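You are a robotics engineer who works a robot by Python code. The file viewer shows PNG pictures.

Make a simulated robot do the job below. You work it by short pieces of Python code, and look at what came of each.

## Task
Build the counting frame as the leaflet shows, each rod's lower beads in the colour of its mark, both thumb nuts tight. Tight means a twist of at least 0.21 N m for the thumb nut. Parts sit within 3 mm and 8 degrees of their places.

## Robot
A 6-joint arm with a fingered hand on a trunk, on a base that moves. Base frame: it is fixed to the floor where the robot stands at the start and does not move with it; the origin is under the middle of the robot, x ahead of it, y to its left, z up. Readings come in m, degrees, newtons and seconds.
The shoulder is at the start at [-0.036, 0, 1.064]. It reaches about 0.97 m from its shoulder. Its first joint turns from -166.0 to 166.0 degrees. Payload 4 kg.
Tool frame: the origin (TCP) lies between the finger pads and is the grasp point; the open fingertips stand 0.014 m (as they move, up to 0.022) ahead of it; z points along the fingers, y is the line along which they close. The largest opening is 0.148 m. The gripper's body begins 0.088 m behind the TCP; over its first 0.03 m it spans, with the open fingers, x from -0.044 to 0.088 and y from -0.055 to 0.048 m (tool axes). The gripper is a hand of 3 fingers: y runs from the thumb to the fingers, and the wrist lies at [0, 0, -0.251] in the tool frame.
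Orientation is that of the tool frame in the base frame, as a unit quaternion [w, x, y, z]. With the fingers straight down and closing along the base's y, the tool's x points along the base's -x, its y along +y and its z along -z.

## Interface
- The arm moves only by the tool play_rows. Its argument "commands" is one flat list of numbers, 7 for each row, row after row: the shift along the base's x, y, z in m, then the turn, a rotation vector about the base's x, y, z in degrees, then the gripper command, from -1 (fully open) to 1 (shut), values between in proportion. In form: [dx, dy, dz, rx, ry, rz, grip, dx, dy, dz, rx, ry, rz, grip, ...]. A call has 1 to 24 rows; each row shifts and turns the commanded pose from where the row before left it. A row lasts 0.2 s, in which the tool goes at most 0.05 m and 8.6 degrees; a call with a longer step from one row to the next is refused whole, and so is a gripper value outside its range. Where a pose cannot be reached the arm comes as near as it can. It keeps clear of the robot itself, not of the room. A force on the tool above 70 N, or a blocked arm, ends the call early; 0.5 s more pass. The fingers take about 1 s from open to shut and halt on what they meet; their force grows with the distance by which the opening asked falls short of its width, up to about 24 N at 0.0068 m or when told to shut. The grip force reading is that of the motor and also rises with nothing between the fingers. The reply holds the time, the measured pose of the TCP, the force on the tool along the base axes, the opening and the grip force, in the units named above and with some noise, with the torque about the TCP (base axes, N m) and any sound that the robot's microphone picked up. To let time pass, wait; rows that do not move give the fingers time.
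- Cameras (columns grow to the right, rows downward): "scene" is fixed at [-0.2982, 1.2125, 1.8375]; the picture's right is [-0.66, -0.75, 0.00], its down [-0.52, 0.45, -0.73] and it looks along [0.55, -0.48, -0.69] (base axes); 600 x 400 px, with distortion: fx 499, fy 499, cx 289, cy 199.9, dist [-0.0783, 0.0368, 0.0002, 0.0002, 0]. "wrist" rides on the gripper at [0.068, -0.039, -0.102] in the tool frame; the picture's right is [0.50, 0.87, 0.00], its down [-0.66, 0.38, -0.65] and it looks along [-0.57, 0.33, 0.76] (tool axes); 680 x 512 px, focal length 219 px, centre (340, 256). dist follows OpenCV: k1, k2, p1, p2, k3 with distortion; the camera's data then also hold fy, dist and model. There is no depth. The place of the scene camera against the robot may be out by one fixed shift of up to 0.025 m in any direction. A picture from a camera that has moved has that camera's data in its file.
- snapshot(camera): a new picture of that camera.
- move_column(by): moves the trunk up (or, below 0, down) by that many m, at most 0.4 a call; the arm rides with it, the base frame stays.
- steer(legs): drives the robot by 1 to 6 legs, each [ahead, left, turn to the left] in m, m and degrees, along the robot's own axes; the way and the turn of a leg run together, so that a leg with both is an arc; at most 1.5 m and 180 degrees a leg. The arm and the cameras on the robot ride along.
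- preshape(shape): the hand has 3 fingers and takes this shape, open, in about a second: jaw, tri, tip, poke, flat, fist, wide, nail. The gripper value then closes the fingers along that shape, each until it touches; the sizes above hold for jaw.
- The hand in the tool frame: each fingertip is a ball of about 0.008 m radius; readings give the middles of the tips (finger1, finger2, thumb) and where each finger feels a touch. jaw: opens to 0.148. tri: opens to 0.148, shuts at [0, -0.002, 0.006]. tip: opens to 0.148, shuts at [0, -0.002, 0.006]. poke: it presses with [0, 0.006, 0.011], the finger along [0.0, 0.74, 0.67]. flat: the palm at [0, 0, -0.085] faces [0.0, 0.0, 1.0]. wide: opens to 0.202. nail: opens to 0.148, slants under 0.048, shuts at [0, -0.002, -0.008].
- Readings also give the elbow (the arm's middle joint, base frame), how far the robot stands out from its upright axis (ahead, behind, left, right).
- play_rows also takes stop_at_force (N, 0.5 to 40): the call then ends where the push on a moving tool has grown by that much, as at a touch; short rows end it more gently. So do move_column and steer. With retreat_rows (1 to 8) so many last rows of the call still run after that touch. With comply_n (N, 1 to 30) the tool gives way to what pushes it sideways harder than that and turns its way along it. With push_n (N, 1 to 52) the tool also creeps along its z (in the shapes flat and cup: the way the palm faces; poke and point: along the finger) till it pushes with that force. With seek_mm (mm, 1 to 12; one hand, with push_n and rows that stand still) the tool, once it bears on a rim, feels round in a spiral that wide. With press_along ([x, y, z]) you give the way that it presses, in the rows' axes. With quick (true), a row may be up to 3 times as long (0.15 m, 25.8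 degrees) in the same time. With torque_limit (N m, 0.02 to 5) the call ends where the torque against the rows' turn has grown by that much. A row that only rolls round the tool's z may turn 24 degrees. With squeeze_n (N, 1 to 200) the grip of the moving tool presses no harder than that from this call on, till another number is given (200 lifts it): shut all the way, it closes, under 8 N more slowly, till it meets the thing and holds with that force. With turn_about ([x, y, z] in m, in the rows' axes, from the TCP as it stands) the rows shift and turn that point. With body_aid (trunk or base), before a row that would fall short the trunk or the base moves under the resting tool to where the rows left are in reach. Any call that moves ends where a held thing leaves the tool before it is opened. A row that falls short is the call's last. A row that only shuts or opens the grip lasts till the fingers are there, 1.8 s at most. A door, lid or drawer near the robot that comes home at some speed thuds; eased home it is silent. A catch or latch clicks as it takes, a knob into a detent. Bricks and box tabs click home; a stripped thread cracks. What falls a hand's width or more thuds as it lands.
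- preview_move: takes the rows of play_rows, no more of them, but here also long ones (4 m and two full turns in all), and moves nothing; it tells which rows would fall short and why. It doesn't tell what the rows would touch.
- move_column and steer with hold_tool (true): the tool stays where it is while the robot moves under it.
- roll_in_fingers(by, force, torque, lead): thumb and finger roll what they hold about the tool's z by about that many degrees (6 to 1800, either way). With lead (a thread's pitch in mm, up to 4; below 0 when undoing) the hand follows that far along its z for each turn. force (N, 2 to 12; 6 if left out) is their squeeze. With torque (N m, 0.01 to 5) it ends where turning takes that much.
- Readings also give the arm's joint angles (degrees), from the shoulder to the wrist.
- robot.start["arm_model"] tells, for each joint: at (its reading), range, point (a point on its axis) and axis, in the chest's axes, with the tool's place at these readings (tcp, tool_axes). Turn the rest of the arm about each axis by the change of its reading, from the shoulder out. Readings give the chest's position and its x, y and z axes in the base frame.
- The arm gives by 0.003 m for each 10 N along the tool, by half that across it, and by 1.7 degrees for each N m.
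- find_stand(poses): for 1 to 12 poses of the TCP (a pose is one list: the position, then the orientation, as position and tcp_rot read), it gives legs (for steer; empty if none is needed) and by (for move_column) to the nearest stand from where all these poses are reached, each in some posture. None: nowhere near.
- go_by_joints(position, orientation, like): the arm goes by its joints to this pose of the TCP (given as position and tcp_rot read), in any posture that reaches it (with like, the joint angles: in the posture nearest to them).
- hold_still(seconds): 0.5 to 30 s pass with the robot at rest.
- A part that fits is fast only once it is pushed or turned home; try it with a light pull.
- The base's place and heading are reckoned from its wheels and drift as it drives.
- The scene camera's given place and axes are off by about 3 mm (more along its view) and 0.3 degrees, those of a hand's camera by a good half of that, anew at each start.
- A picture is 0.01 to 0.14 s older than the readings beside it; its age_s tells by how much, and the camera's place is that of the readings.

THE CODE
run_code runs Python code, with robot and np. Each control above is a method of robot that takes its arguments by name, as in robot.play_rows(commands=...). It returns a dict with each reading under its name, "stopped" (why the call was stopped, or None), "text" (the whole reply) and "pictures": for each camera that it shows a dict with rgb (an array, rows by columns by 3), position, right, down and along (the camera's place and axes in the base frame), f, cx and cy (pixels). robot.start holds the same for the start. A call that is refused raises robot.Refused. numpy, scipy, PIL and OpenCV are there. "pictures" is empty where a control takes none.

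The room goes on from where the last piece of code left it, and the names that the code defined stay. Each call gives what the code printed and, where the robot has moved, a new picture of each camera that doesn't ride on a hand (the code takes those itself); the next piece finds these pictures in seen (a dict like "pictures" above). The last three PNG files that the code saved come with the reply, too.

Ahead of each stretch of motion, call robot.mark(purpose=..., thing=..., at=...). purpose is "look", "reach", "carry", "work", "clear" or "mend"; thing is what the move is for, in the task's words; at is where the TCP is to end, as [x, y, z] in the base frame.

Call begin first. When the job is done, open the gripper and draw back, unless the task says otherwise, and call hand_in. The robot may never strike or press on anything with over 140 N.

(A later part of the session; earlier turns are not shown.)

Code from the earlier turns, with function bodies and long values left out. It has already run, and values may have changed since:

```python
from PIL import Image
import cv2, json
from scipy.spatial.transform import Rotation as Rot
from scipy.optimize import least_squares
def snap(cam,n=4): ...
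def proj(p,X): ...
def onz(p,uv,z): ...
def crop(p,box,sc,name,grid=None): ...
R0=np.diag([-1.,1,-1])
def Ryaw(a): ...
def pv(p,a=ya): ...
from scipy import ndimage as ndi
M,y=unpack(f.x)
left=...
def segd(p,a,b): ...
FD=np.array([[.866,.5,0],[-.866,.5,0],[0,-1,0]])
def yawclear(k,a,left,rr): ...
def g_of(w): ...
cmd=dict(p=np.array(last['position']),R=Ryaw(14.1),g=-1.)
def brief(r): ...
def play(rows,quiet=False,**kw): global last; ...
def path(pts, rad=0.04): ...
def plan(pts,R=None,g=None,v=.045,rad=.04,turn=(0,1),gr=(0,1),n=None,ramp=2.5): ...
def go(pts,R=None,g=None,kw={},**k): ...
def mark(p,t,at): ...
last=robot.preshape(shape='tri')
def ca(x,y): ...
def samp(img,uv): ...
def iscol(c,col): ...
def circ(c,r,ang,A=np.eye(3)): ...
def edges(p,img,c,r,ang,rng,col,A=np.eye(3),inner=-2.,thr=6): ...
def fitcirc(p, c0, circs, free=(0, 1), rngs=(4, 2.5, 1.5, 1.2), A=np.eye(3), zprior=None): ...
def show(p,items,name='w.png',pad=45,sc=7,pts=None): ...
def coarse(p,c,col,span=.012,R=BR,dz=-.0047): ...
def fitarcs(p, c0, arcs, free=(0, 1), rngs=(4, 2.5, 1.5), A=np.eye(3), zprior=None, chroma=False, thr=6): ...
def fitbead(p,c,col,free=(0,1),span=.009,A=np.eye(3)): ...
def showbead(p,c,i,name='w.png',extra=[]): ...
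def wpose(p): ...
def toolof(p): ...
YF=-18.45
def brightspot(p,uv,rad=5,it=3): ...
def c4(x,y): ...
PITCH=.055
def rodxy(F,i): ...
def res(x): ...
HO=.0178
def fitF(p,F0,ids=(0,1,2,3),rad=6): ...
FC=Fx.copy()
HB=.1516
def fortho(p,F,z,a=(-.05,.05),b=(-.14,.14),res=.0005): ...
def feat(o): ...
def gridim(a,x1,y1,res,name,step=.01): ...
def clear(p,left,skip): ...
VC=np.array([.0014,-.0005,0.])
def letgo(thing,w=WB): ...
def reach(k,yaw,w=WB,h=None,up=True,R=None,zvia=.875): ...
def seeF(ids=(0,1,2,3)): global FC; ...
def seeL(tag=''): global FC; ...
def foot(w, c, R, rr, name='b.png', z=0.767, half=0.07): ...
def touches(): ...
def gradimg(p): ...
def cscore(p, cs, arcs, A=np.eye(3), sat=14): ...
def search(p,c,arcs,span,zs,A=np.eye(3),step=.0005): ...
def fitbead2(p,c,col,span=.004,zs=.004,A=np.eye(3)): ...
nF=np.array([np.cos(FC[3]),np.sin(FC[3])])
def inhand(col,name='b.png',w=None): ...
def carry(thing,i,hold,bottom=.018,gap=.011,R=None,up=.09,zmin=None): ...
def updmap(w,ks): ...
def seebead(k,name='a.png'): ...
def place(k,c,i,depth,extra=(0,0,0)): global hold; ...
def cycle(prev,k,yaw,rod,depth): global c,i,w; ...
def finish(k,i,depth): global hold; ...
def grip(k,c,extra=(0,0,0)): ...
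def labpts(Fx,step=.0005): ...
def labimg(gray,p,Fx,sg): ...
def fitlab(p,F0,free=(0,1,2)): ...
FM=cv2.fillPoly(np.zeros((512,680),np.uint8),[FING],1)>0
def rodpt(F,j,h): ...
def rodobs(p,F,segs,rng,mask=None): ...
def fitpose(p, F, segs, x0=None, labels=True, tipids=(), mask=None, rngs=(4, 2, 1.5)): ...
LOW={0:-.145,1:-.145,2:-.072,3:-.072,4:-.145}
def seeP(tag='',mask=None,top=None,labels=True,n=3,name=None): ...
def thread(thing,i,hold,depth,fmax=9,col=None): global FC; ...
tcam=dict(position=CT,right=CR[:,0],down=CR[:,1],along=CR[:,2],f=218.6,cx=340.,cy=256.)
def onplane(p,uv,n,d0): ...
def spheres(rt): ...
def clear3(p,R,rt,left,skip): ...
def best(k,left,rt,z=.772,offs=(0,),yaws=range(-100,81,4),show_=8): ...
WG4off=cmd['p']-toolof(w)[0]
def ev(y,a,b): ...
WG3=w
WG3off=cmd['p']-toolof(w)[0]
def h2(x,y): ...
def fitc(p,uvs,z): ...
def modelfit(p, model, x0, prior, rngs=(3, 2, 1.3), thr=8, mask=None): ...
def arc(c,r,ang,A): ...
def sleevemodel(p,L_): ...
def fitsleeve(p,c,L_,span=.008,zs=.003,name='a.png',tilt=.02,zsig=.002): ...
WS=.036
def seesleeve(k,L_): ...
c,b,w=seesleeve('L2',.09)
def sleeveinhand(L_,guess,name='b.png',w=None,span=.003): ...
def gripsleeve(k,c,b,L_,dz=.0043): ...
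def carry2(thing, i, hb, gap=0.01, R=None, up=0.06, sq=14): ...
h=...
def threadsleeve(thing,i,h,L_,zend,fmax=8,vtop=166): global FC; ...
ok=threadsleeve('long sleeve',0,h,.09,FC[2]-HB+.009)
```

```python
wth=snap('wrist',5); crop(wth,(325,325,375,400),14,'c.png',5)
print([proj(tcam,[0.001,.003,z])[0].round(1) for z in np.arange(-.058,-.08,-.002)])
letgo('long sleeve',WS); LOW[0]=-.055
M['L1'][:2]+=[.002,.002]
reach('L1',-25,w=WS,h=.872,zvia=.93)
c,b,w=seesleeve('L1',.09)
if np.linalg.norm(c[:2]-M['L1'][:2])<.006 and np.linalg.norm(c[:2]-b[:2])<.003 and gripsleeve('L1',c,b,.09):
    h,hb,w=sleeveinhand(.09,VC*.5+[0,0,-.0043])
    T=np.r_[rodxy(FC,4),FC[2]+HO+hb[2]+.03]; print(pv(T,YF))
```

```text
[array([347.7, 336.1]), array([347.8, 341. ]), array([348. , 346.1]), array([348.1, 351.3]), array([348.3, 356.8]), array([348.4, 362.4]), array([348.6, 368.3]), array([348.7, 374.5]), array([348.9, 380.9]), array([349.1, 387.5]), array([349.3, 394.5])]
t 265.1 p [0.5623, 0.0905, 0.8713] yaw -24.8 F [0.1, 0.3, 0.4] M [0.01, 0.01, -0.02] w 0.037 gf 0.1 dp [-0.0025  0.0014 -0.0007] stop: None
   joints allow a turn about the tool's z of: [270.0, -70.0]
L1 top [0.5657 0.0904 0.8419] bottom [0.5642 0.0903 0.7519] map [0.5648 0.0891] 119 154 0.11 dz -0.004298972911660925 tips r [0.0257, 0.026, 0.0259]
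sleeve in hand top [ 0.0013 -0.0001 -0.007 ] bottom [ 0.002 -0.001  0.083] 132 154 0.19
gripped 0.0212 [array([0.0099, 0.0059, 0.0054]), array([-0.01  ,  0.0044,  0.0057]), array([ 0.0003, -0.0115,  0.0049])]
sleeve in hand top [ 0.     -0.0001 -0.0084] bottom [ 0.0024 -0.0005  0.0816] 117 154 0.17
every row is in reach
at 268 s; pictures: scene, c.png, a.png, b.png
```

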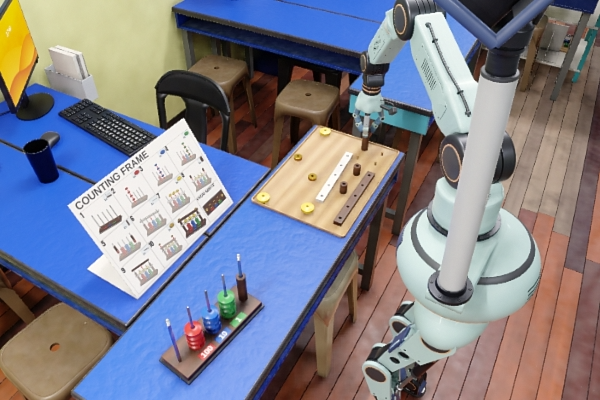

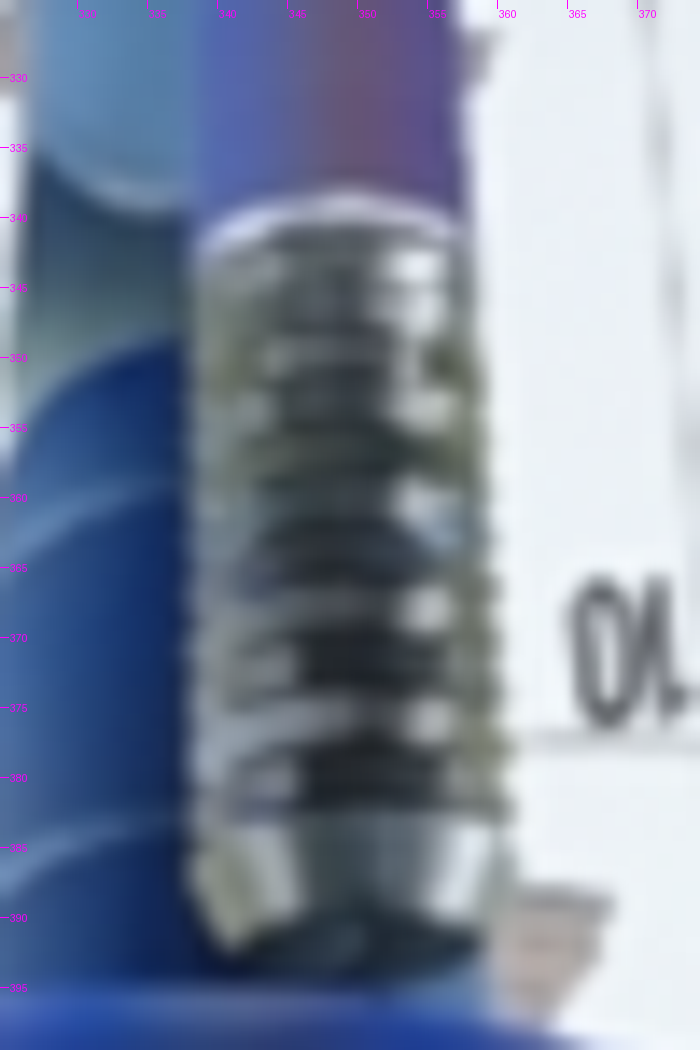

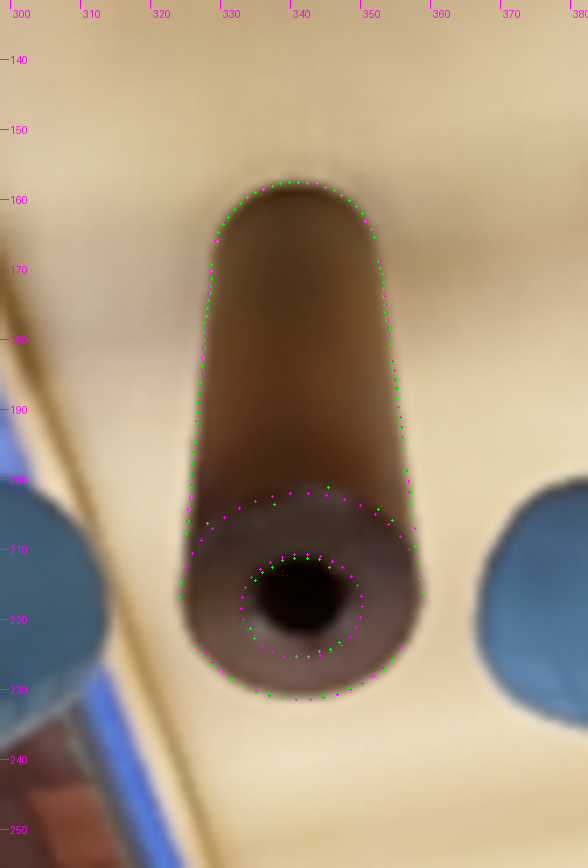

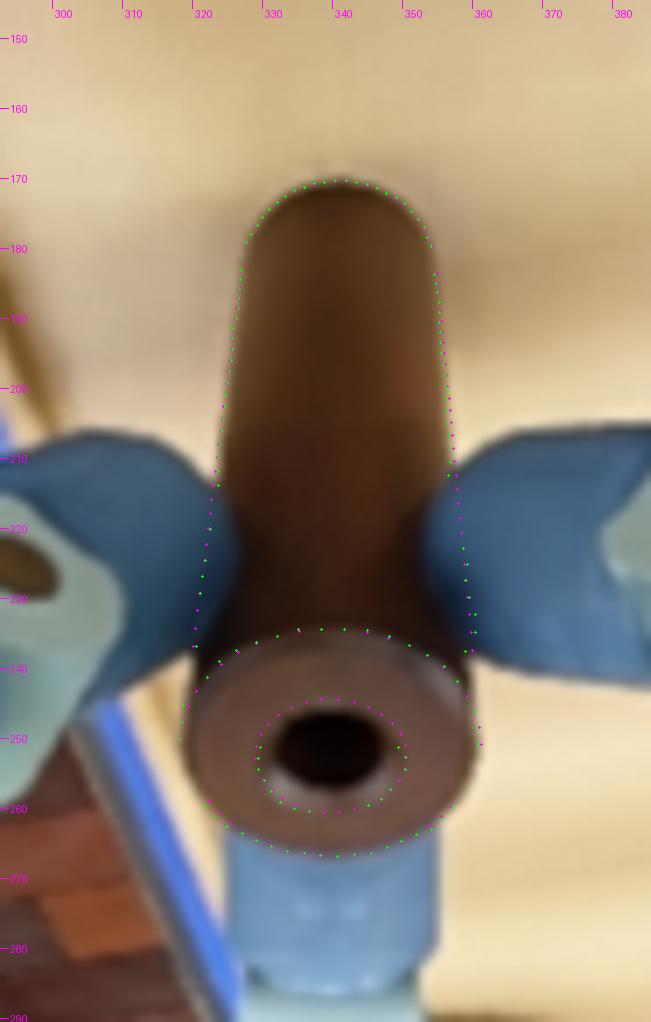

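```python
carry2('long sleeve',4,hb,up=.10,gap=.012); print(last['joint angles'])
def threadsleeve(thing,i,h,L_,zend,fmax=8,vtop=166):
    global FC
    mk=FM.copy(); mk[vtop:,318:366]=True
    Fn,inf,q=seeP('entry',mask=mk,name='a.png')
    if not(inf['mad']<.3 and np.linalg.norm(Fn[:3]-FC[:3])<.008): print('doubt'); return False
    FC=Fn; h,hb,_=sleeveinhand(L_,h,w=q); tR=toolof(q)[1]; rod=rodxy(FC,i)+.0007*nF
    A_=np.r_[rod-(tR@hb)[:2],cmd['p'][2]-.004]; Bxy=rod-(tR@h)[:2]
    z1=FC[2]+HO+hb[2]-.012; zE=zend+hb[2]; print('corr',A_[:2]-cmd['p'][:2],'then',Bxy-A_[:2],'z',cmd['p'][2],z1,zE)
    z2=max(z1-.045,zE+.002); pts=[A_,np.r_[A_[:2],(A_[2]+z1)/2],np.r_[A_[:2],z1],np.r_[(A_[:2]+Bxy)/2,(z1+z2)/2],np.r_[Bxy,z2]]
    n_=int(np.ceil((z2-zE)/.02)); pts+=[np.r_[Bxy,z2+(zE-z2)*(k+1)/n_] for k in range(n_)]
    mark('work',thing,pts[-1]); D=np.diff(np.vstack([cmd['p']]+pts),axis=0)
    play(np.c_[D,np.zeros((len(D),3)),np.full(len(D),cmd['g'])],stop_at_force=fmax,quiet=True)
    if last['stopped']:
        z=last['position'][2]+.001; Pz=np.array(pts)[::-1]; cmd['p']=np.r_[np.interp(z,Pz[:,2],Pz[:,0]),np.interp(z,Pz[:,2],Pz[:,1]),z]
    brief(last); w=snap('wrist',2); crop(w,(180,90,500,420),3,'c.png',10); return not last['stopped']
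if not last['stopped']: ok=threadsleeve('long sleeve',4,h,.09,FC[2]-HB+.012); print(ok)
```

```text
t 274.7 p [0.2874, 1.0092, 1.0359] yaw -18.4 F [0.6, -0.7, 0.2] M [-0.01, 0.02, 0.02] w 0.0217 gf 14.2 dp [-0.0044  0.0012 -0.0012] stop: None
   touch: [[0.0097, 0.0053, 0.0059], [-0.0108, 0.0049, 0.0048], [-0.001, -0.0133, 0.0052]] | joints allow a turn about the tool's z of: [170.0, -170.0]
[-56.1, 57.0, 0.0, 43.5, -3.5, 77.0, -0.6]
entry FC change [ 0.0029  0.001  -0.0002] rot [ 0.15 -0.07 -0.05] zaxis [ 0.0033  0.0063 -1.    ] {'rods': {0: (17, -0.1), 1: (23, 0.2), 2: (23, 0.1), 3: (23, -0.1), 4: (41, -0.0)}, 'mad': 0.1, 'tips': {0: array([ 0.4, -0.3]), 1: array([ 0., -0.]), 2: array([ 0.2, -0.4]), 3: array([ 0.2, -0.3])}}
sleeve in hand top [-0.001  -0.0006 -0.0091] bottom [ 0.0016 -0.0004  0.0808] 116 154 0.26
corr [0.0025 0.0008] then [-0.0021  0.0015] z 1.0371459329484247 1.0121439860207655 0.8669730641270664
t 281.9 p [0.2904, 1.0113, 0.8641] yaw -18.4 F [0.3, -0.5, -0.1] M [-0.01, -0.02, 0.0] w 0.0217 gf 13.8 dp [-0.0019  0.001  -0.0029] stop: None
   touch: [[0.0095, 0.005, 0.0053], [-0.011, 0.0038, 0.0048], [-0.0013, -0.0131, 0.0041]] | joints allow a turn about the tool's z of: [170.0, -170.0]
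True
at 282 s; pictures: scene, a.png, b.png, c.png
```

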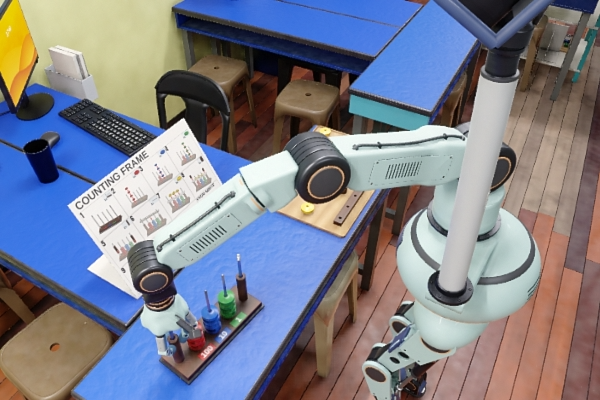

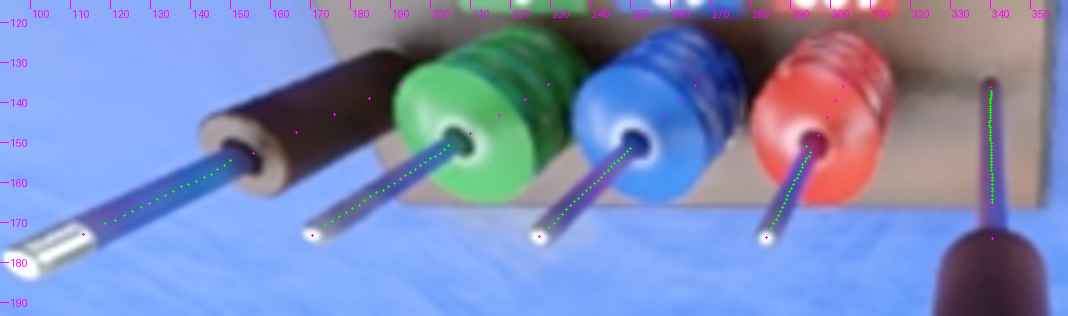

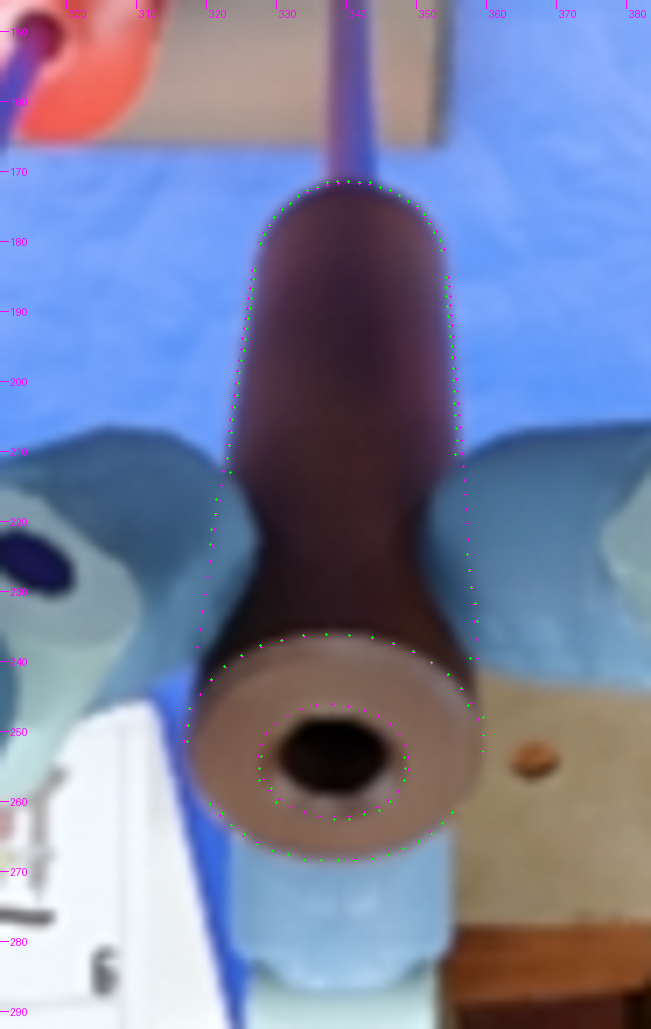

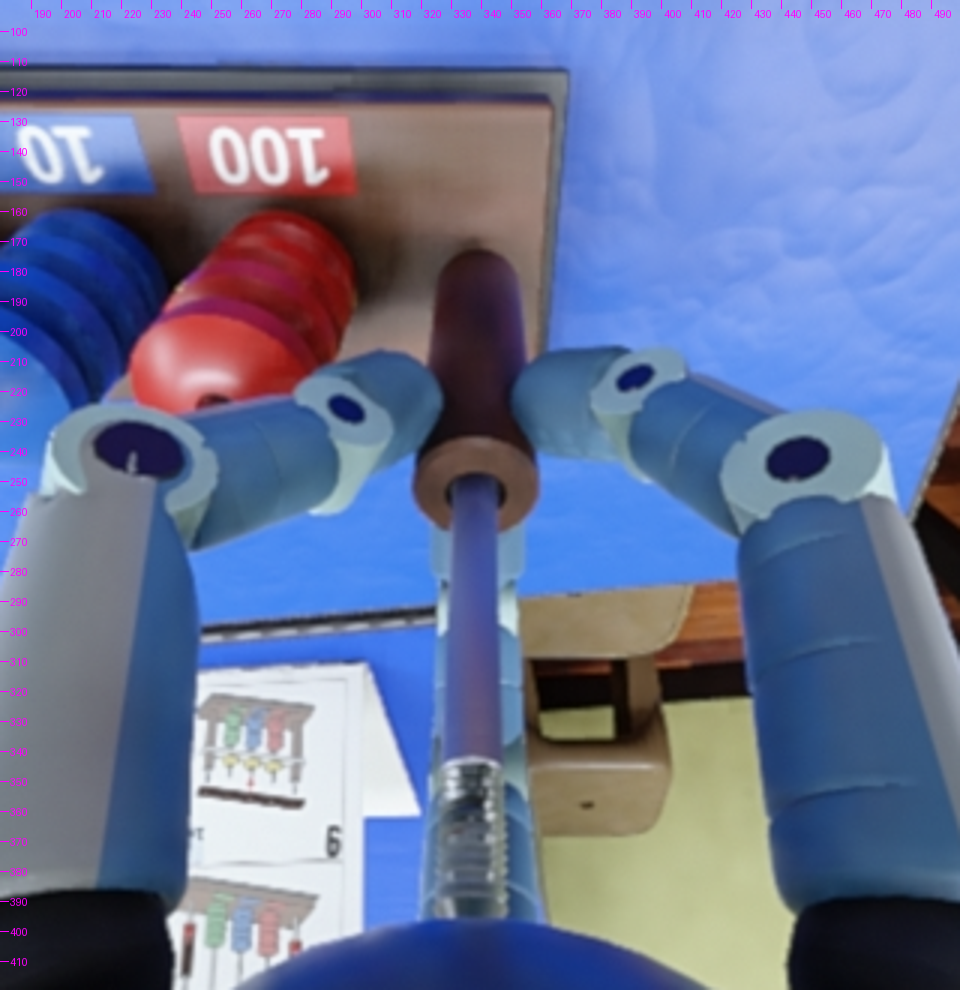

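```python
def barmodel(p,Wd_=.026,Th=.012,Ln=.26,ro=.0045,ri=.0035,bottom=True):
    def m(x):
        A=Rot.from_euler('z',x[3]).as_matrix()@Rot.from_rotvec([x[4],x[5],0]).as_matrix(); c=x[:3]; ex,ey,ez=A.T
        ang=np.linspace(0,2*np.pi,16,endpoint=False); parts=[arc(c+ey*PITCH*(j-2),ro if j in(0,4) else ri,ang,A) for j in range(5)]
        t=np.linspace(-Ln/2+.004,Ln/2-.004,50)[:,None]; s=np.linspace(-.01,.01,8)[:,None]
        for sg in(-1,1): parts+=[(c+sg*ex*Wd_/2+t*ey,np.tile(ey,(50,1))),(c+sg*ey*Ln/2+s*ex,np.tile(ex,(8,1)))]
        if bottom: sg=np.sign((p['position']-c)@ex); parts.append((c+sg*ex*Wd_/2-ez*Th+t*ey,np.tile(ey,(50,1))))
        X=np.vstack([q[0] for q in parts]); return X,np.vstack([q[1] for q in parts]),np.ones(len(X))
    return m
def showm(p,X,e,name):
    uv=proj(p,X); ok=(uv[:,0]>0)&(uv[:,0]<680)&(uv[:,1]>0)&(uv[:,1]<512)&((X-p['position'])@p['along']>.02); show(p,[X[ok]],name,pad=12,pts=e)
tpG=toolof(WG3)[0]; cG,_=fitbead2(WG3,np.array([.4405,.3519,.7745])-WG3off,'G'); ztr=cG[2]-.018; print(ztr)
hT=[(238,436),(369,393),(520,343),(697,284),(907,215)]; hW=[(511,578),(616,547),(738,512)]
for nm,hs,js in(('T',hT,range(5)),('W',hW,(2,3,4))):
    def rs(x): return np.concatenate([proj(WG3,x[:3]+PITCH*(j-2)*np.array([-np.sin(x[3]),np.cos(x[3]),0]))[0]-h2(*uv) for j,uv in zip(js,hs)])
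    f=least_squares(rs,np.r_[M[nm+'3'],.35]); print(nm,f.x,np.degrees(f.x[3]),'thick',f.x[2]-ztr,np.abs(f.fun).max())
    x=f.x; ex=np.array([np.cos(x[3]),np.sin(x[3]),0]); ey=np.array([-ex[1],ex[0],0])
    cs=[(1000,123),(985,246),(163,419),(234,476)] if nm=='T' else [(779,475),(792,519)]
    print([((onz(WG3,h2(*uv),x[2])-x[:3])@np.array([ex,ey]).T).round(4) for uv in cs])
    if nm=='T': xT=x.copy()
    else: xW=x.copy()
m=barmodel(WG3,Th=.015,bottom=False); x,inf=modelfit(WG3,m,np.r_[xT,0,0],lambda y:y[4:]/.005,mask=FM); print(x,inf['n'],inf['med']); showm(WG3,m(x)[0],inf['e'],'a.png')
aW=np.arctan2(M['W1'][0]-M['W5'][0],M['W5'][1]-M['W1'][1]); nW=np.array([np.cos(aW),np.sin(aW)]); sW=np.array([-nW[1],nW[0]]); print(np.degrees(aW))
M['S1'][:2]=[.4898,.2075]; 
for ds in(0,-.003,-.005,-.007,-.01): print(ds,[clear3(np.r_[M['W3'][:2]-.007*nW+ds*sW,.771],Ryaw(np.degrees(aW)-30),r_,left,'W') for r_ in(.031,.033)])
```

```text
0.7557496133765395
T [0.4106 0.2991 0.7705 0.336 ] 19.250455778953008 thick 0.014759610061604311 0.13046187533782927
[array([-0.0122,  0.1297]), array([0.0132, 0.13  ]), array([-0.0124, -0.1279]), array([ 0.0126, -0.127 ])]
W [0.5208 0.2726 0.7685 0.4167] 23.8737715251987 thick 0.01274688313597383 0.2590942192856005
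[array([-0.012 ,  0.1298]), array([0.012 , 0.1297])]
[0.411  0.2993 0.7705 0.3353 0.0014 0.0556] 162 0.17
24.289020199192702
0 [(np.float64(-2.3), 'S2'), (np.float64(-3.4), 'S2')]
-0.003 [(np.float64(-0.3), 'S2'), (np.float64(-1.6), 'S2')]
-0.005 [(np.float64(1.1), 'S2'), (np.float64(-0.2), 'S2')]
-0.007 [(np.float64(2.7), 'S2'), (np.float64(1.3), 'S2')]
-0.01 [(np.float64(5.0), 'S1'), (np.float64(3.7), 'S2')]
at 282 s; pictures: a.png
```

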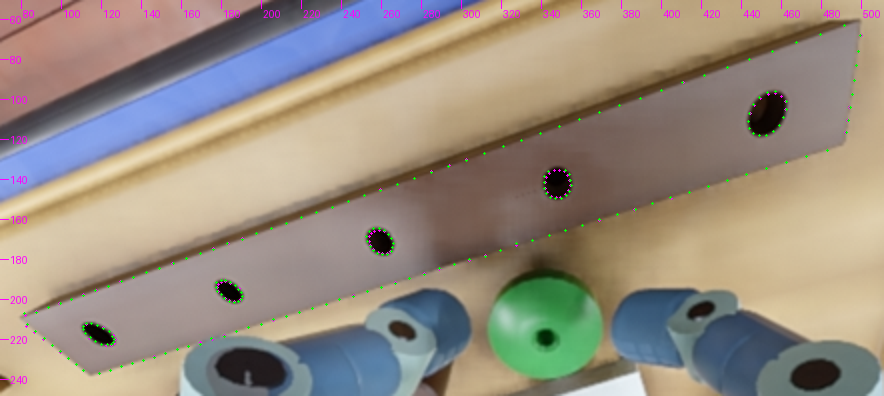

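```python
LOW[4]=-.055
letgo('long sleeve',WS)
aW=np.radians(24.1); nW=np.array([np.cos(aW),np.sin(aW)]); sW=np.array([-nW[1],nW[0]])
M['W']=np.r_[M['W3'][:2]+[.001,.001]-.007*nW-.009*sW,.768]
reach('W',np.degrees(aW)-30,w=.045,h=.806,zvia=.88)
w=snap('wrist',4); tp,tR=toolof(w); off=cmd['p']-tp; Image.fromarray(w['rgb']).resize((1360,1024),Image.BICUBIC).save('w.png')
def fitbar(p,x0,Wd_,Th,name='a.png',sig=(.003,.003),rngs=(5,3,2,1.3),mask=FM,zsig=None):
    m=barmodel(p,Wd_,Th); z0=x0[2]
    x,inf=modelfit(p,m,x0,lambda y:np.r_[(y[4:]-x0[4:])/np.array(sig)*.3,[] if zsig is None else [(y[2]-z0)/zsig]],mask=mask,rngs=rngs); showm(p,m(x)[0],inf['e'],name)
    print('bar',x[:3],np.degrees(x[3:]).round(2),inf['n'],inf['med'],'holes',[int((inf['ok'][16*j:16*j+16]&(np.abs(inf['r'][16*j:16*j+16])<.7)).sum()) for j in range(5)]); return x,inf
x,inf=fitbar(w,np.r_[M['W3'][:2],tp[2]+.7677-last['position'][2],aW,0,0],.024,.012); print(x[:3]+off)
```

```text
t 288.0 p [0.5159, 0.2629, 0.8049] yaw -5.7 F [0.1, 0.7, 0.7] M [0.03, 0.0, -0.01] w 0.0464 gf 0.0 dp [-0.0039  0.0008 -0.0011] stop: None
   joints allow a turn about the tool's z of: [270.0, -70.0]
bar [0.5217 0.274  0.7679] [22.61  0.07 -0.6 ] 56 0.16 holes [0, 0, 0, 0, 2]
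[0.5255 0.2734 0.7696]
at 288 s; pictures: scene, w.png, a.png
```

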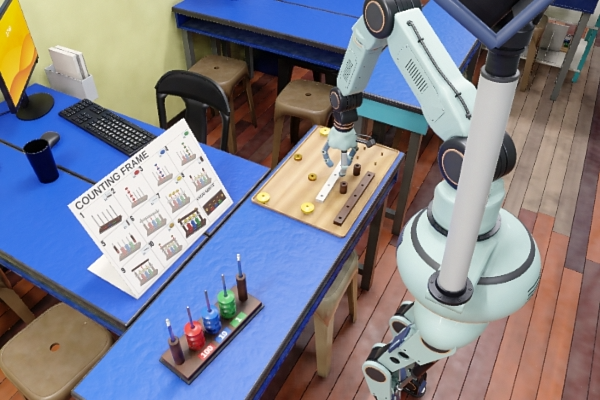

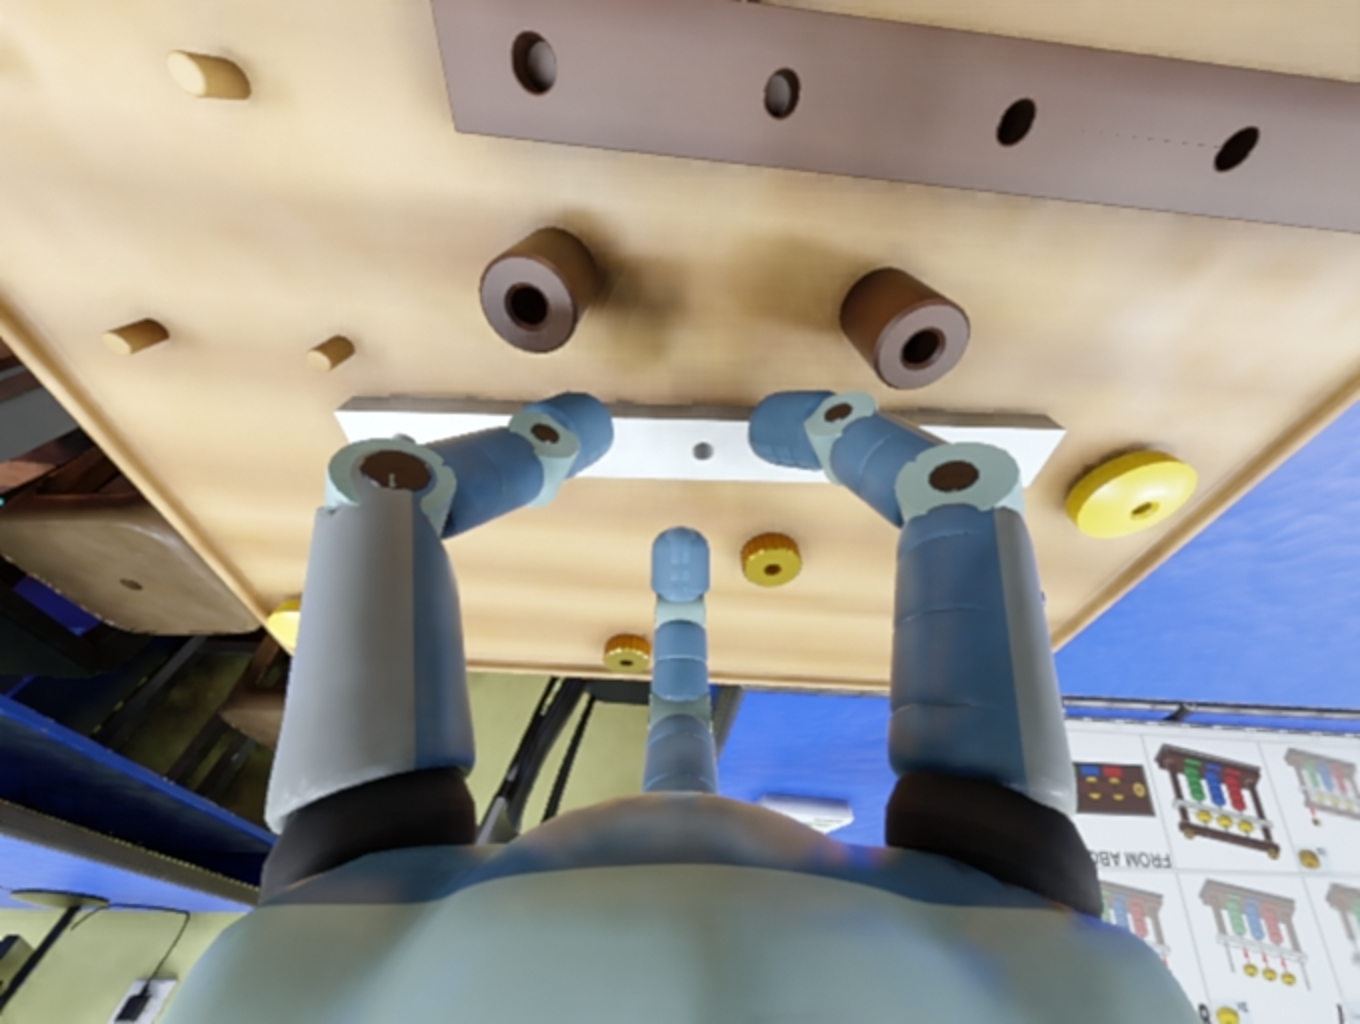

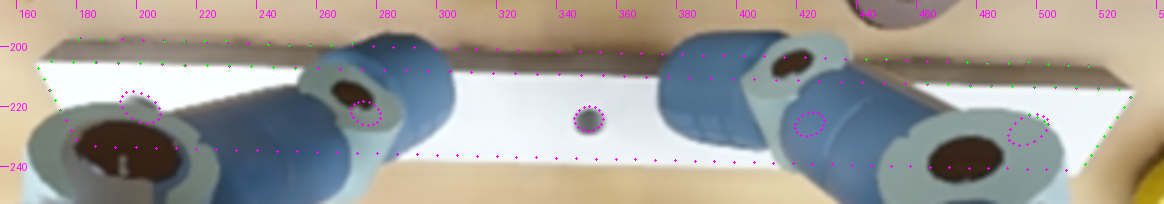

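```python
def fmask(tipsT,grow=.0022):
    mk=np.zeros((512,680),np.uint8)
    for f_,th_,tp_ in zip(FD,(0,0,1),tipsT):
        rt=np.hypot(*tp_[:2]); d=rt-.0315
        J=[(rt,.0057,.0082),((.041 if th_ else .047)+d*.8,-.016 if th_ else -.012,.0105),((.0595 if th_ else .0575)+d*.45,-.044,.0135),(.04,-.09,.013)]
        for a,b in zip(J,J[1:]):
            for t in np.linspace(0,1,10):
                r_,z,q=np.array(a)*(1-t)+np.array(b)*t; X=np.r_[f_[:2]*r_,z]; uv=proj(tcam,X+ (q+grow)*SPH); cv2.fillConvexPoly(mk,cv2.convexHull(uv.round().astype(np.int32)),1)
    mk[390:]=1; return mk>0
SPH=np.random.RandomState(0).randn(150,3); SPH/=np.linalg.norm(SPH,axis=1,keepdims=True)
mk=fmask(last['fingertips'],.001); im=w['rgb'].copy(); im[mk^ndi.binary_erosion(mk)]=(255,0,255); Image.fromarray(im[150:330,130:560]).resize((1290,540)).save('b.png')
for Wd_ in(.024,.025,.026): x,inf=fitbar(w,np.r_[x[:4],0,0],Wd_,.012,mask=mk)
for k in('S1','S2'):
    c,b,i_=fitsleeve(w,np.r_[M[k][:2],tp[2]+.7915-last['position'][2]],.036,name='c.png'); print(k,c,b,i_['n'],i_['med'],M[k]); M[k][:2]=(c+off)[:2]
```

```text
bar [0.5216 0.2742 0.768 ] [22.57  0.01 -0.85] 63 0.16 holes [0, 0, 9, 0, 0]
bar [0.5207 0.2735 0.771 ] [21.98 -1.15 -1.69] 85 0.12 holes [0, 0, 16, 0, 0]
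bar [0.5225 0.2746 0.768 ] [22.56 -0.02 -0.26] 89 0.17 holes [0, 0, 16, 0, 0]
S1 [0.4902 0.2086 0.7899] [0.4895 0.2092 0.754 ] 70 0.15 [0.4898 0.2075 0.7875]
S2 [0.4574 0.3074 0.7897] [0.4573 0.3062 0.7538] 81 0.14 [0.4564 0.3037 0.7877]
at 288 s; pictures: b.png, a.png, c.png
```

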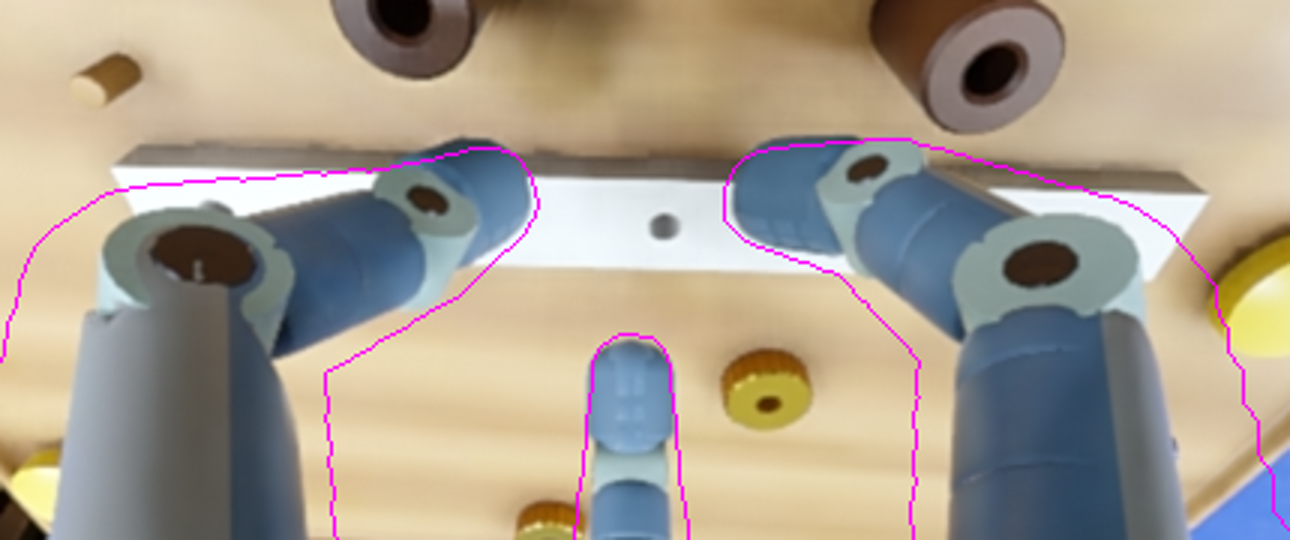

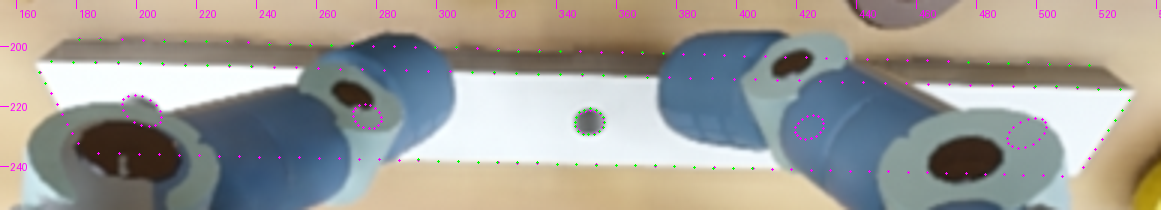

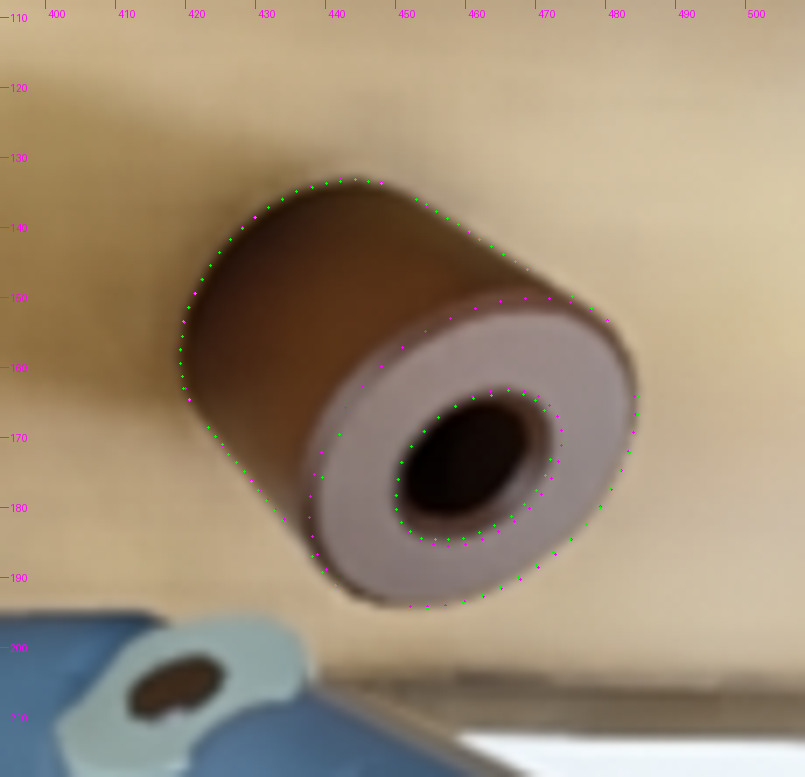

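```python
xb=x.copy(); nW=np.array([np.cos(x[3]),np.sin(x[3])]); sW=np.array([-nW[1],nW[0]])
dyaw=np.degrees(x[3])-30-np.degrees(np.arctan2(*(tR@R0.T)[[1,0],0])); Rg=Rot.from_euler('z',dyaw,degrees=True).as_matrix()@cmd['R']; print(dyaw)
for ds in(-.005,-.007,-.009): print(ds,clear3(np.r_[(x[:3]+off)[:2]-.0077*nW+ds*sW,.771],Rg,.031,left,'W'))
T=np.r_[(x[:3]+off)[:2]-.0077*nW-.008*sW,x[2]+off[2]-.012+.015-.002]-Rg@VC*.5; print(T-cmd['p'])
p_=cmd['p']; go([np.r_[T[:2],p_[2]-.010],T],Rg,v=.010,rad=.005,ramp=1.5,turn=(0,.35),kw=dict(stop_at_force=3))
if last['stopped']: cmd['p']=np.r_[T[:2],last['position'][2]+.0008]
w=snap('wrist',3); tp,tR=toolof(w); x,inf=fitbar(w,np.r_[xb[:4],0,0],.026,.012,mask=fmask(last['fingertips'],-.001)); print('bar in tool',tR.T@(x[:3]-tp),(x[:3]-tp)[:2]@nW,(x[:3]-tp)[:2]@sW)
Image.fromarray(w['rgb']).resize((1360,1024),Image.BICUBIC).save('w.png')
```

```text
-1.6461952883566706
-0.005 (np.float64(1.2), 'S2')
-0.007 (np.float64(2.7), 'S2')
-0.009 (np.float64(3.5), 'S1')
[ 0.0031  0.0017 -0.0353]
t 289.9 p [0.521, 0.2639, 0.7708] yaw -7.1 F [-0.7, 0.5, 1.6] M [0.02, -0.03, 0.0] w 0.047 gf 0.1 dp [-0.0019  0.0002  0.0001] stop: None
   touch: [-, [-0.0252, 0.0139, 0.0156], -] | joints allow a turn about the tool's z of: [270.0, -70.0]
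bar [0.5237 0.2735 0.7692] [22.52  0.04 -0.25] 92 0.13 holes [0, 1, 15, 0, 14]
bar in tool [0.0001 0.0105 0.002 ] 0.005073581348961451 0.009154074454429876
at 290 s; pictures: scene, a.png, w.png
```

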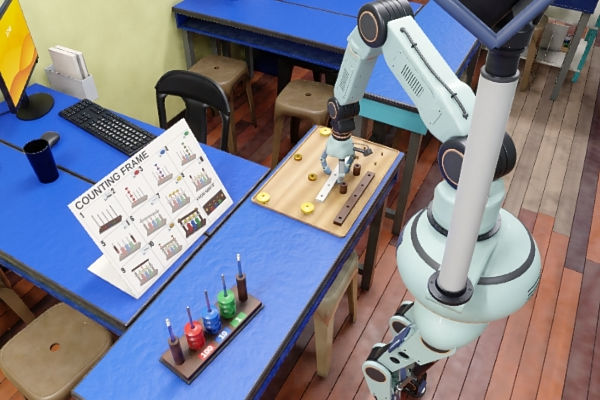

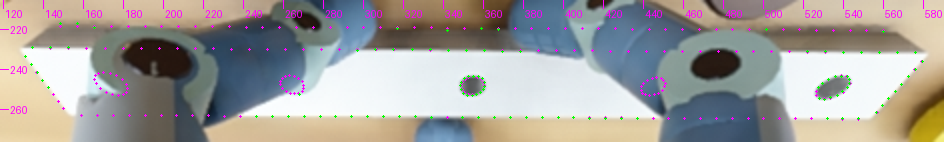

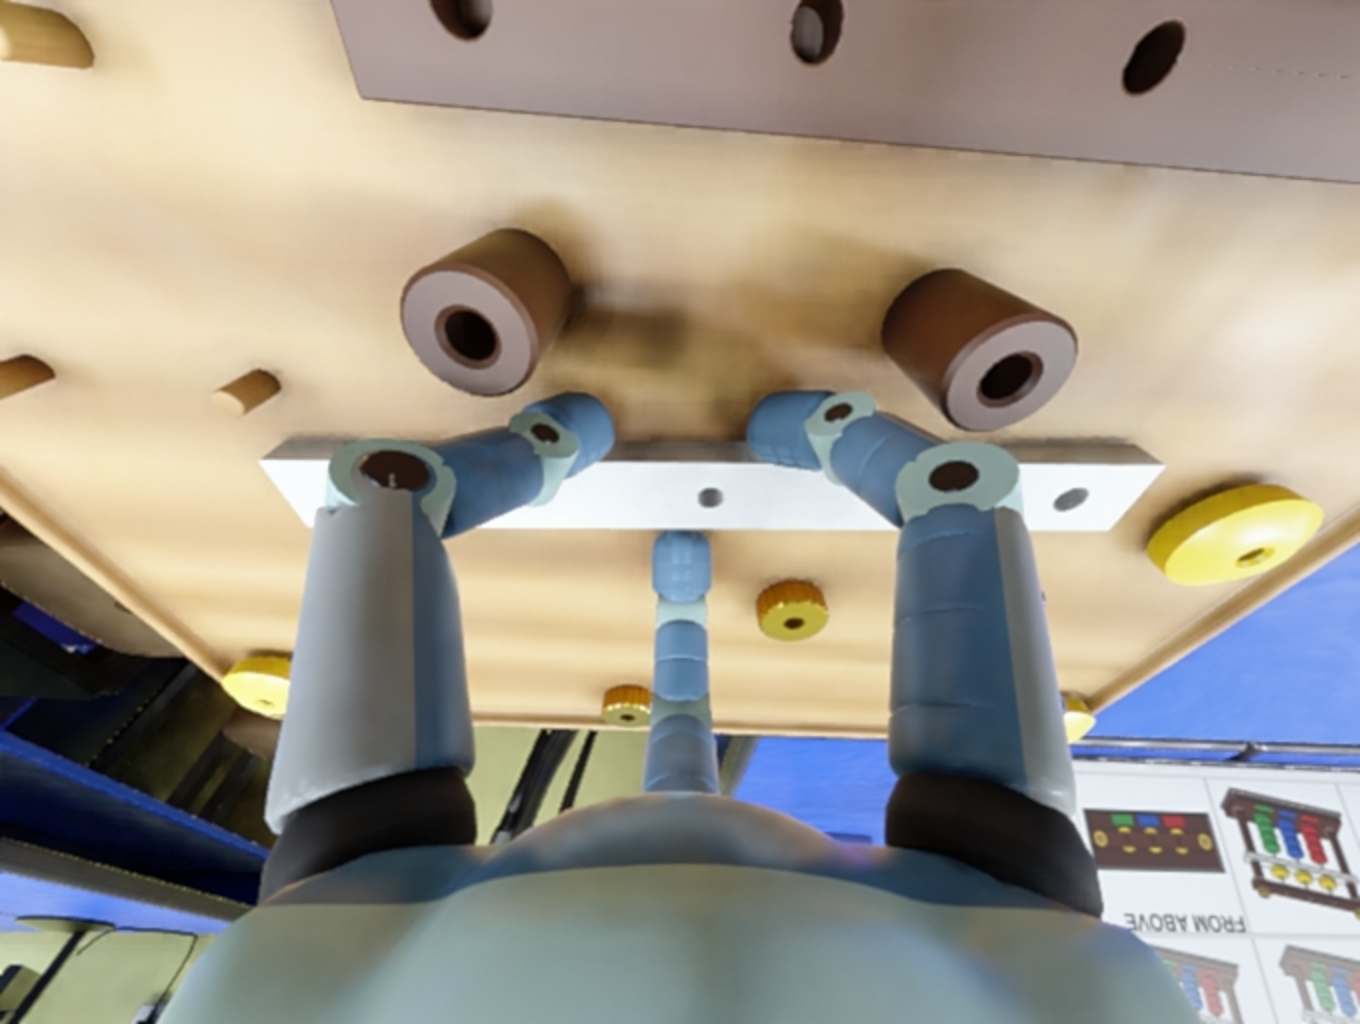

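```python
play([0,0,0,0,0,0,g_of(.024)],squeeze_n=14); print(last['fingertips'])
w=snap('wrist',3); tp,tR=toolof(w); x,inf=fitbar(w,np.r_[x[:4],0,0],.026,.012,mask=fmask(last['fingertips'],-.001)); print('bar in tool',tR.T@(x[:3]-tp),(x[:3]-tp)[:2]@nW,(x[:3]-tp)[:2]@sW)
crop(w,(110,170,600,310),3,'b.png',20)
```

```text
t 290.8 p [0.5204, 0.2634, 0.7699] yaw -7.1 F [-0.1, 0.7, 0.3] M [0.01, -0.02, 0.01] w 0.0349 gf 13.9 dp [-0.0025 -0.0003 -0.0008] stop: None
   mean force: [0.16, 0.35, 0.37] | touch: [[0.0113, 0.0076, 0.0039], [-0.017, 0.0109, 0.0054], [-0.0035, -0.0171, 0.0031]] | joints allow a turn about the tool's z of: [270.0, -70.0]
[[0.0159, 0.0049, 0.0018], [-0.0223, 0.0127, 0.0053], [0.0001, -0.0185, 0.0031]]
bar [0.525  0.2743 0.7699] [25.32  0.01  2.16] 98 0.17 holes [0, 0, 16, 0, 16]
bar in tool [-0.0009  0.0117  0.0007] 0.006555050635207982 0.009710759019629183
at 291 s; pictures: scene, a.png, b.png
```

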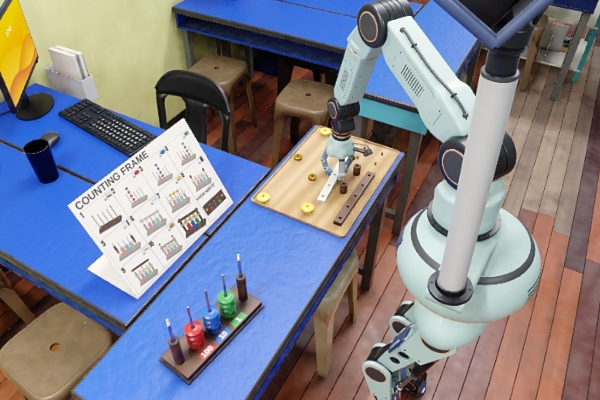

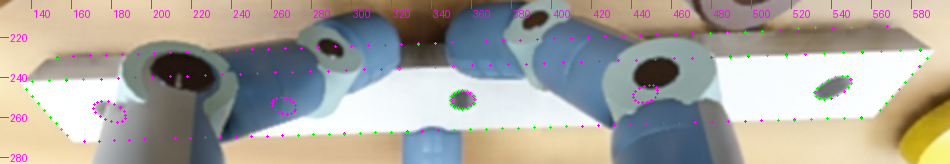

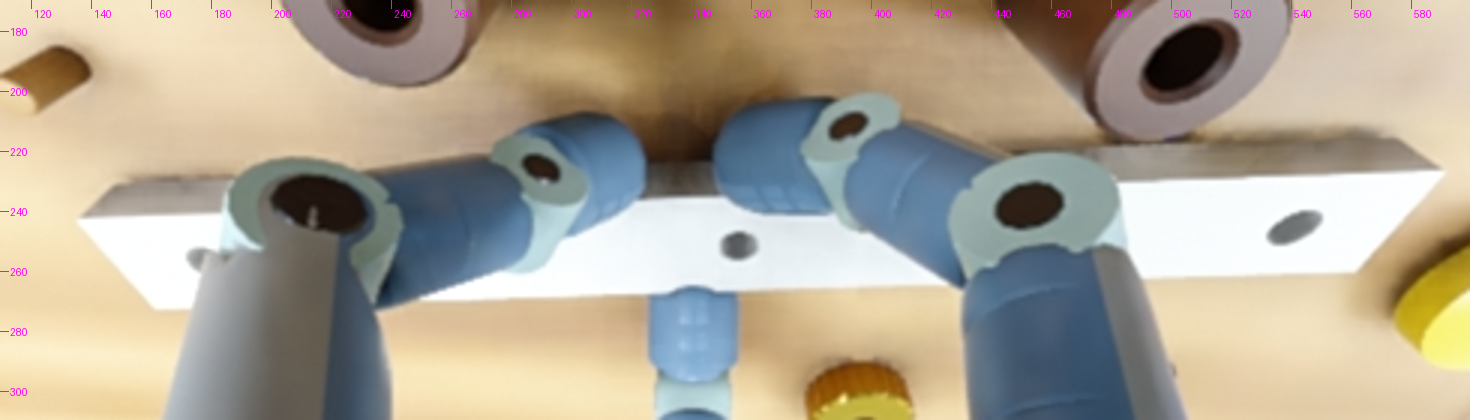

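```python
left.discard('W')
def barframe(x): return Rot.from_euler('z',x[3]).as_matrix()@Rot.from_rotvec([x[4],x[5],0]).as_matrix()
def bar_in_tool(x,w):
    tp,tR=toolof(w); return tR.T@(x[:3]-tp),tR.T@barframe(x)
def bar_from_tool(hb,Ab,w):
    tp,tR=toolof(w); A=tR@Ab; f=least_squares(lambda y:(barframe(np.r_[0,0,0,y])-A).ravel(),[np.arctan2(A[1,0],A[0,0]),0,0]); return np.r_[tp+tR@hb,f.x]
hb,Ab=bar_in_tool(x,w)
mark('carry','white beam',np.r_[rodxy(FC,2),FC[2]+HO+.025])
go([cmd['p']+[0,0,.022]],v=.012,ramp=1.5); print(last['fingertips'])
w=snap('wrist',3); x,inf=fitbar(w,bar_from_tool(hb,Ab,w),.026,.012,mask=fmask(last['fingertips'],-.001),sig=(.05,.05)); hb,Ab=bar_in_tool(x,w); print(hb)
crop(w,(110,170,600,310),3,'b.png',20)
```

```text
t 291.7 p [0.5186, 0.2625, 0.7907] yaw -7.1 F [0.3, -0.1, -1.7] M [-0.01, 0.04, 0.02] w 0.0333 gf 13.8 dp [-0.0043 -0.0012 -0.002 ] stop: None
   touch: [[0.0109, 0.0057, 0.0033], [-0.0181, 0.0109, 0.0051], [-0.0043, -0.0157, 0.003]] | joints allow a turn about the tool's z of: [270.0, -70.0]
[[0.0145, 0.0036, 0.0018], [-0.0218, 0.0145, 0.0048], [0.0004, -0.0181, 0.0032]]
bar [0.5219 0.2748 0.7912] [23.01 -0.82  3.93] 35 0.34 holes [0, 0, 16, 0, 4]
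[-0.0007  0.0115  0.001 ]
at 292 s; pictures: scene, a.png, b.png
```

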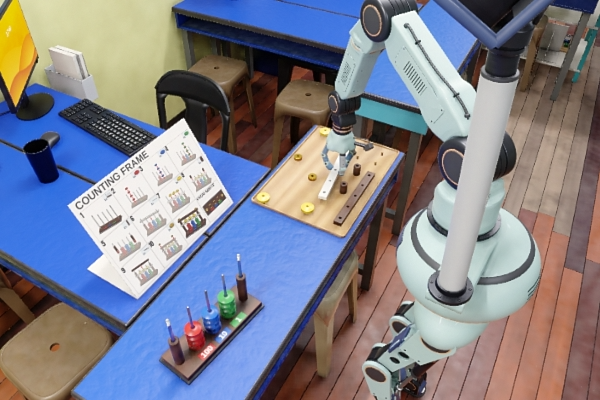

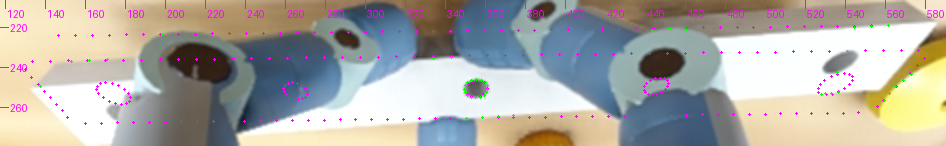

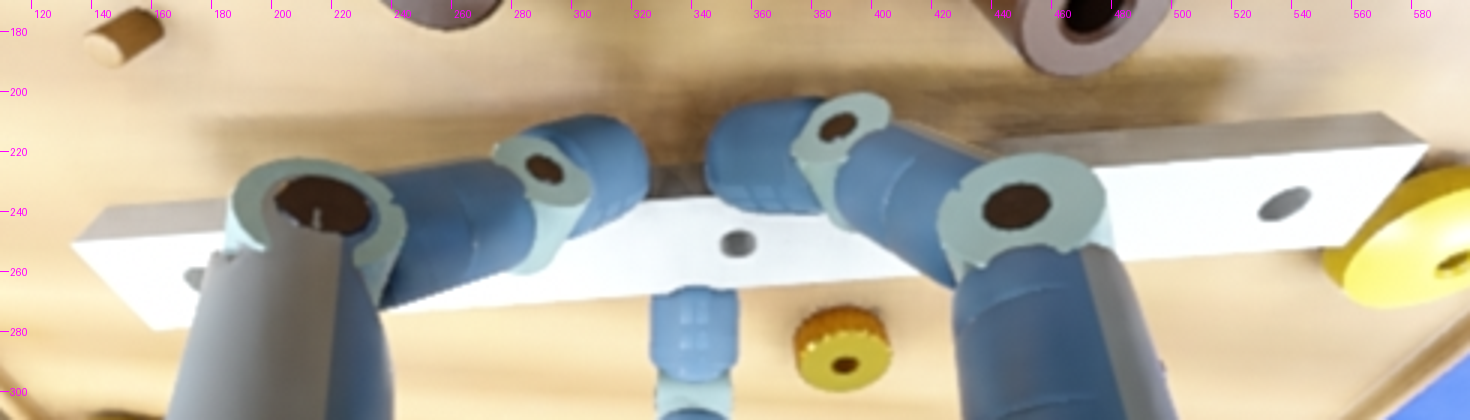

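```python
def b3(x_,y_): return np.array([110+x_/3-.5,170+y_/3-.5])
def barpts(p,x0,obs,Th):
    def rs(x):
        A=barframe(x); return np.concatenate([proj(p,x[:3]+A@np.array(P_))[0]-uv for P_,uv in obs])
    f=least_squares(rs,x0,x_scale=[.001]*3+[.01]*3); print('pts',f.x[:3],np.degrees(f.x[3:]).round(2),np.abs(f.fun).max().round(2)); return f.x
obs=[((-.013,-.13,0),b3(72,243)),((.013,-.13,0),b3(156,330)),((-.013,.13,0),b3(1428,144)),((.013,.13,0),b3(1346,246)),((0,0,0),b3(738,244)),((0,.11,0),b3(1284,203)),((-.013,.13,-.012),b3(1383,111)),((-.013,-.13,-.012),b3(108,207))]
x=barpts(w,x,obs,.012); x,inf=fitbar(w,x,.026,.012,mask=fmask(last['fingertips'],-.001),sig=(.05,.05),rngs=(2,1.3)); hb,Ab=bar_in_tool(x,w); print(hb)
for k in range(2):
    last=robot.hold_still(seconds=1); w=snap('wrist',3); x,inf=fitbar(w,bar_from_tool(hb,Ab,w),.026,.012,mask=fmask(last['fingertips'],-.001),sig=(.05,.05)); hb,Ab=bar_in_tool(x,w); print(hb,last['fingertips'],last['force'],touches())
```

```text
pts [0.5225 0.2751 0.7904] [26.55 -1.85  3.02] 1.09
bar [0.5222 0.275  0.7908] [26.38 -1.98  2.92] 105 0.21 holes [0, 0, 16, 0, 16]
[-0.001   0.0117  0.0013]
bar [0.5231 0.2747 0.7905] [29.22 -0.84  0.19] 43 0.25 holes [0, 0, 16, 0, 5]
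[-0.0019  0.0115  0.0014] [[0.0152, 0.0041, 0.0024], [-0.0238, 0.0128, 0.0059], [0.0004, -0.0181, 0.0032]] [-0.4, 0.3, 0.0] [array([0.0095, 0.0061, 0.0048]), array([-0.0182,  0.0099,  0.0051]), array([-0.0039, -0.016 ,  0.0029])]
bar [0.523  0.2746 0.791 ] [28.22 -0.71  0.43] 43 0.24 holes [0, 0, 16, 0, 5]
[-0.0018  0.0115  0.0009] [[0.0141, 0.0039, 0.0017], [-0.0238, 0.0128, 0.0059], [0.0004, -0.0181, 0.0032]] [0.3, -0.8, -0.6] [array([0.0105, 0.0065, 0.006 ]), array([-0.0191,  0.0103,  0.0063]), array([-0.0045, -0.0166,  0.0029])]
at 294 s; pictures: scene, a.png
```

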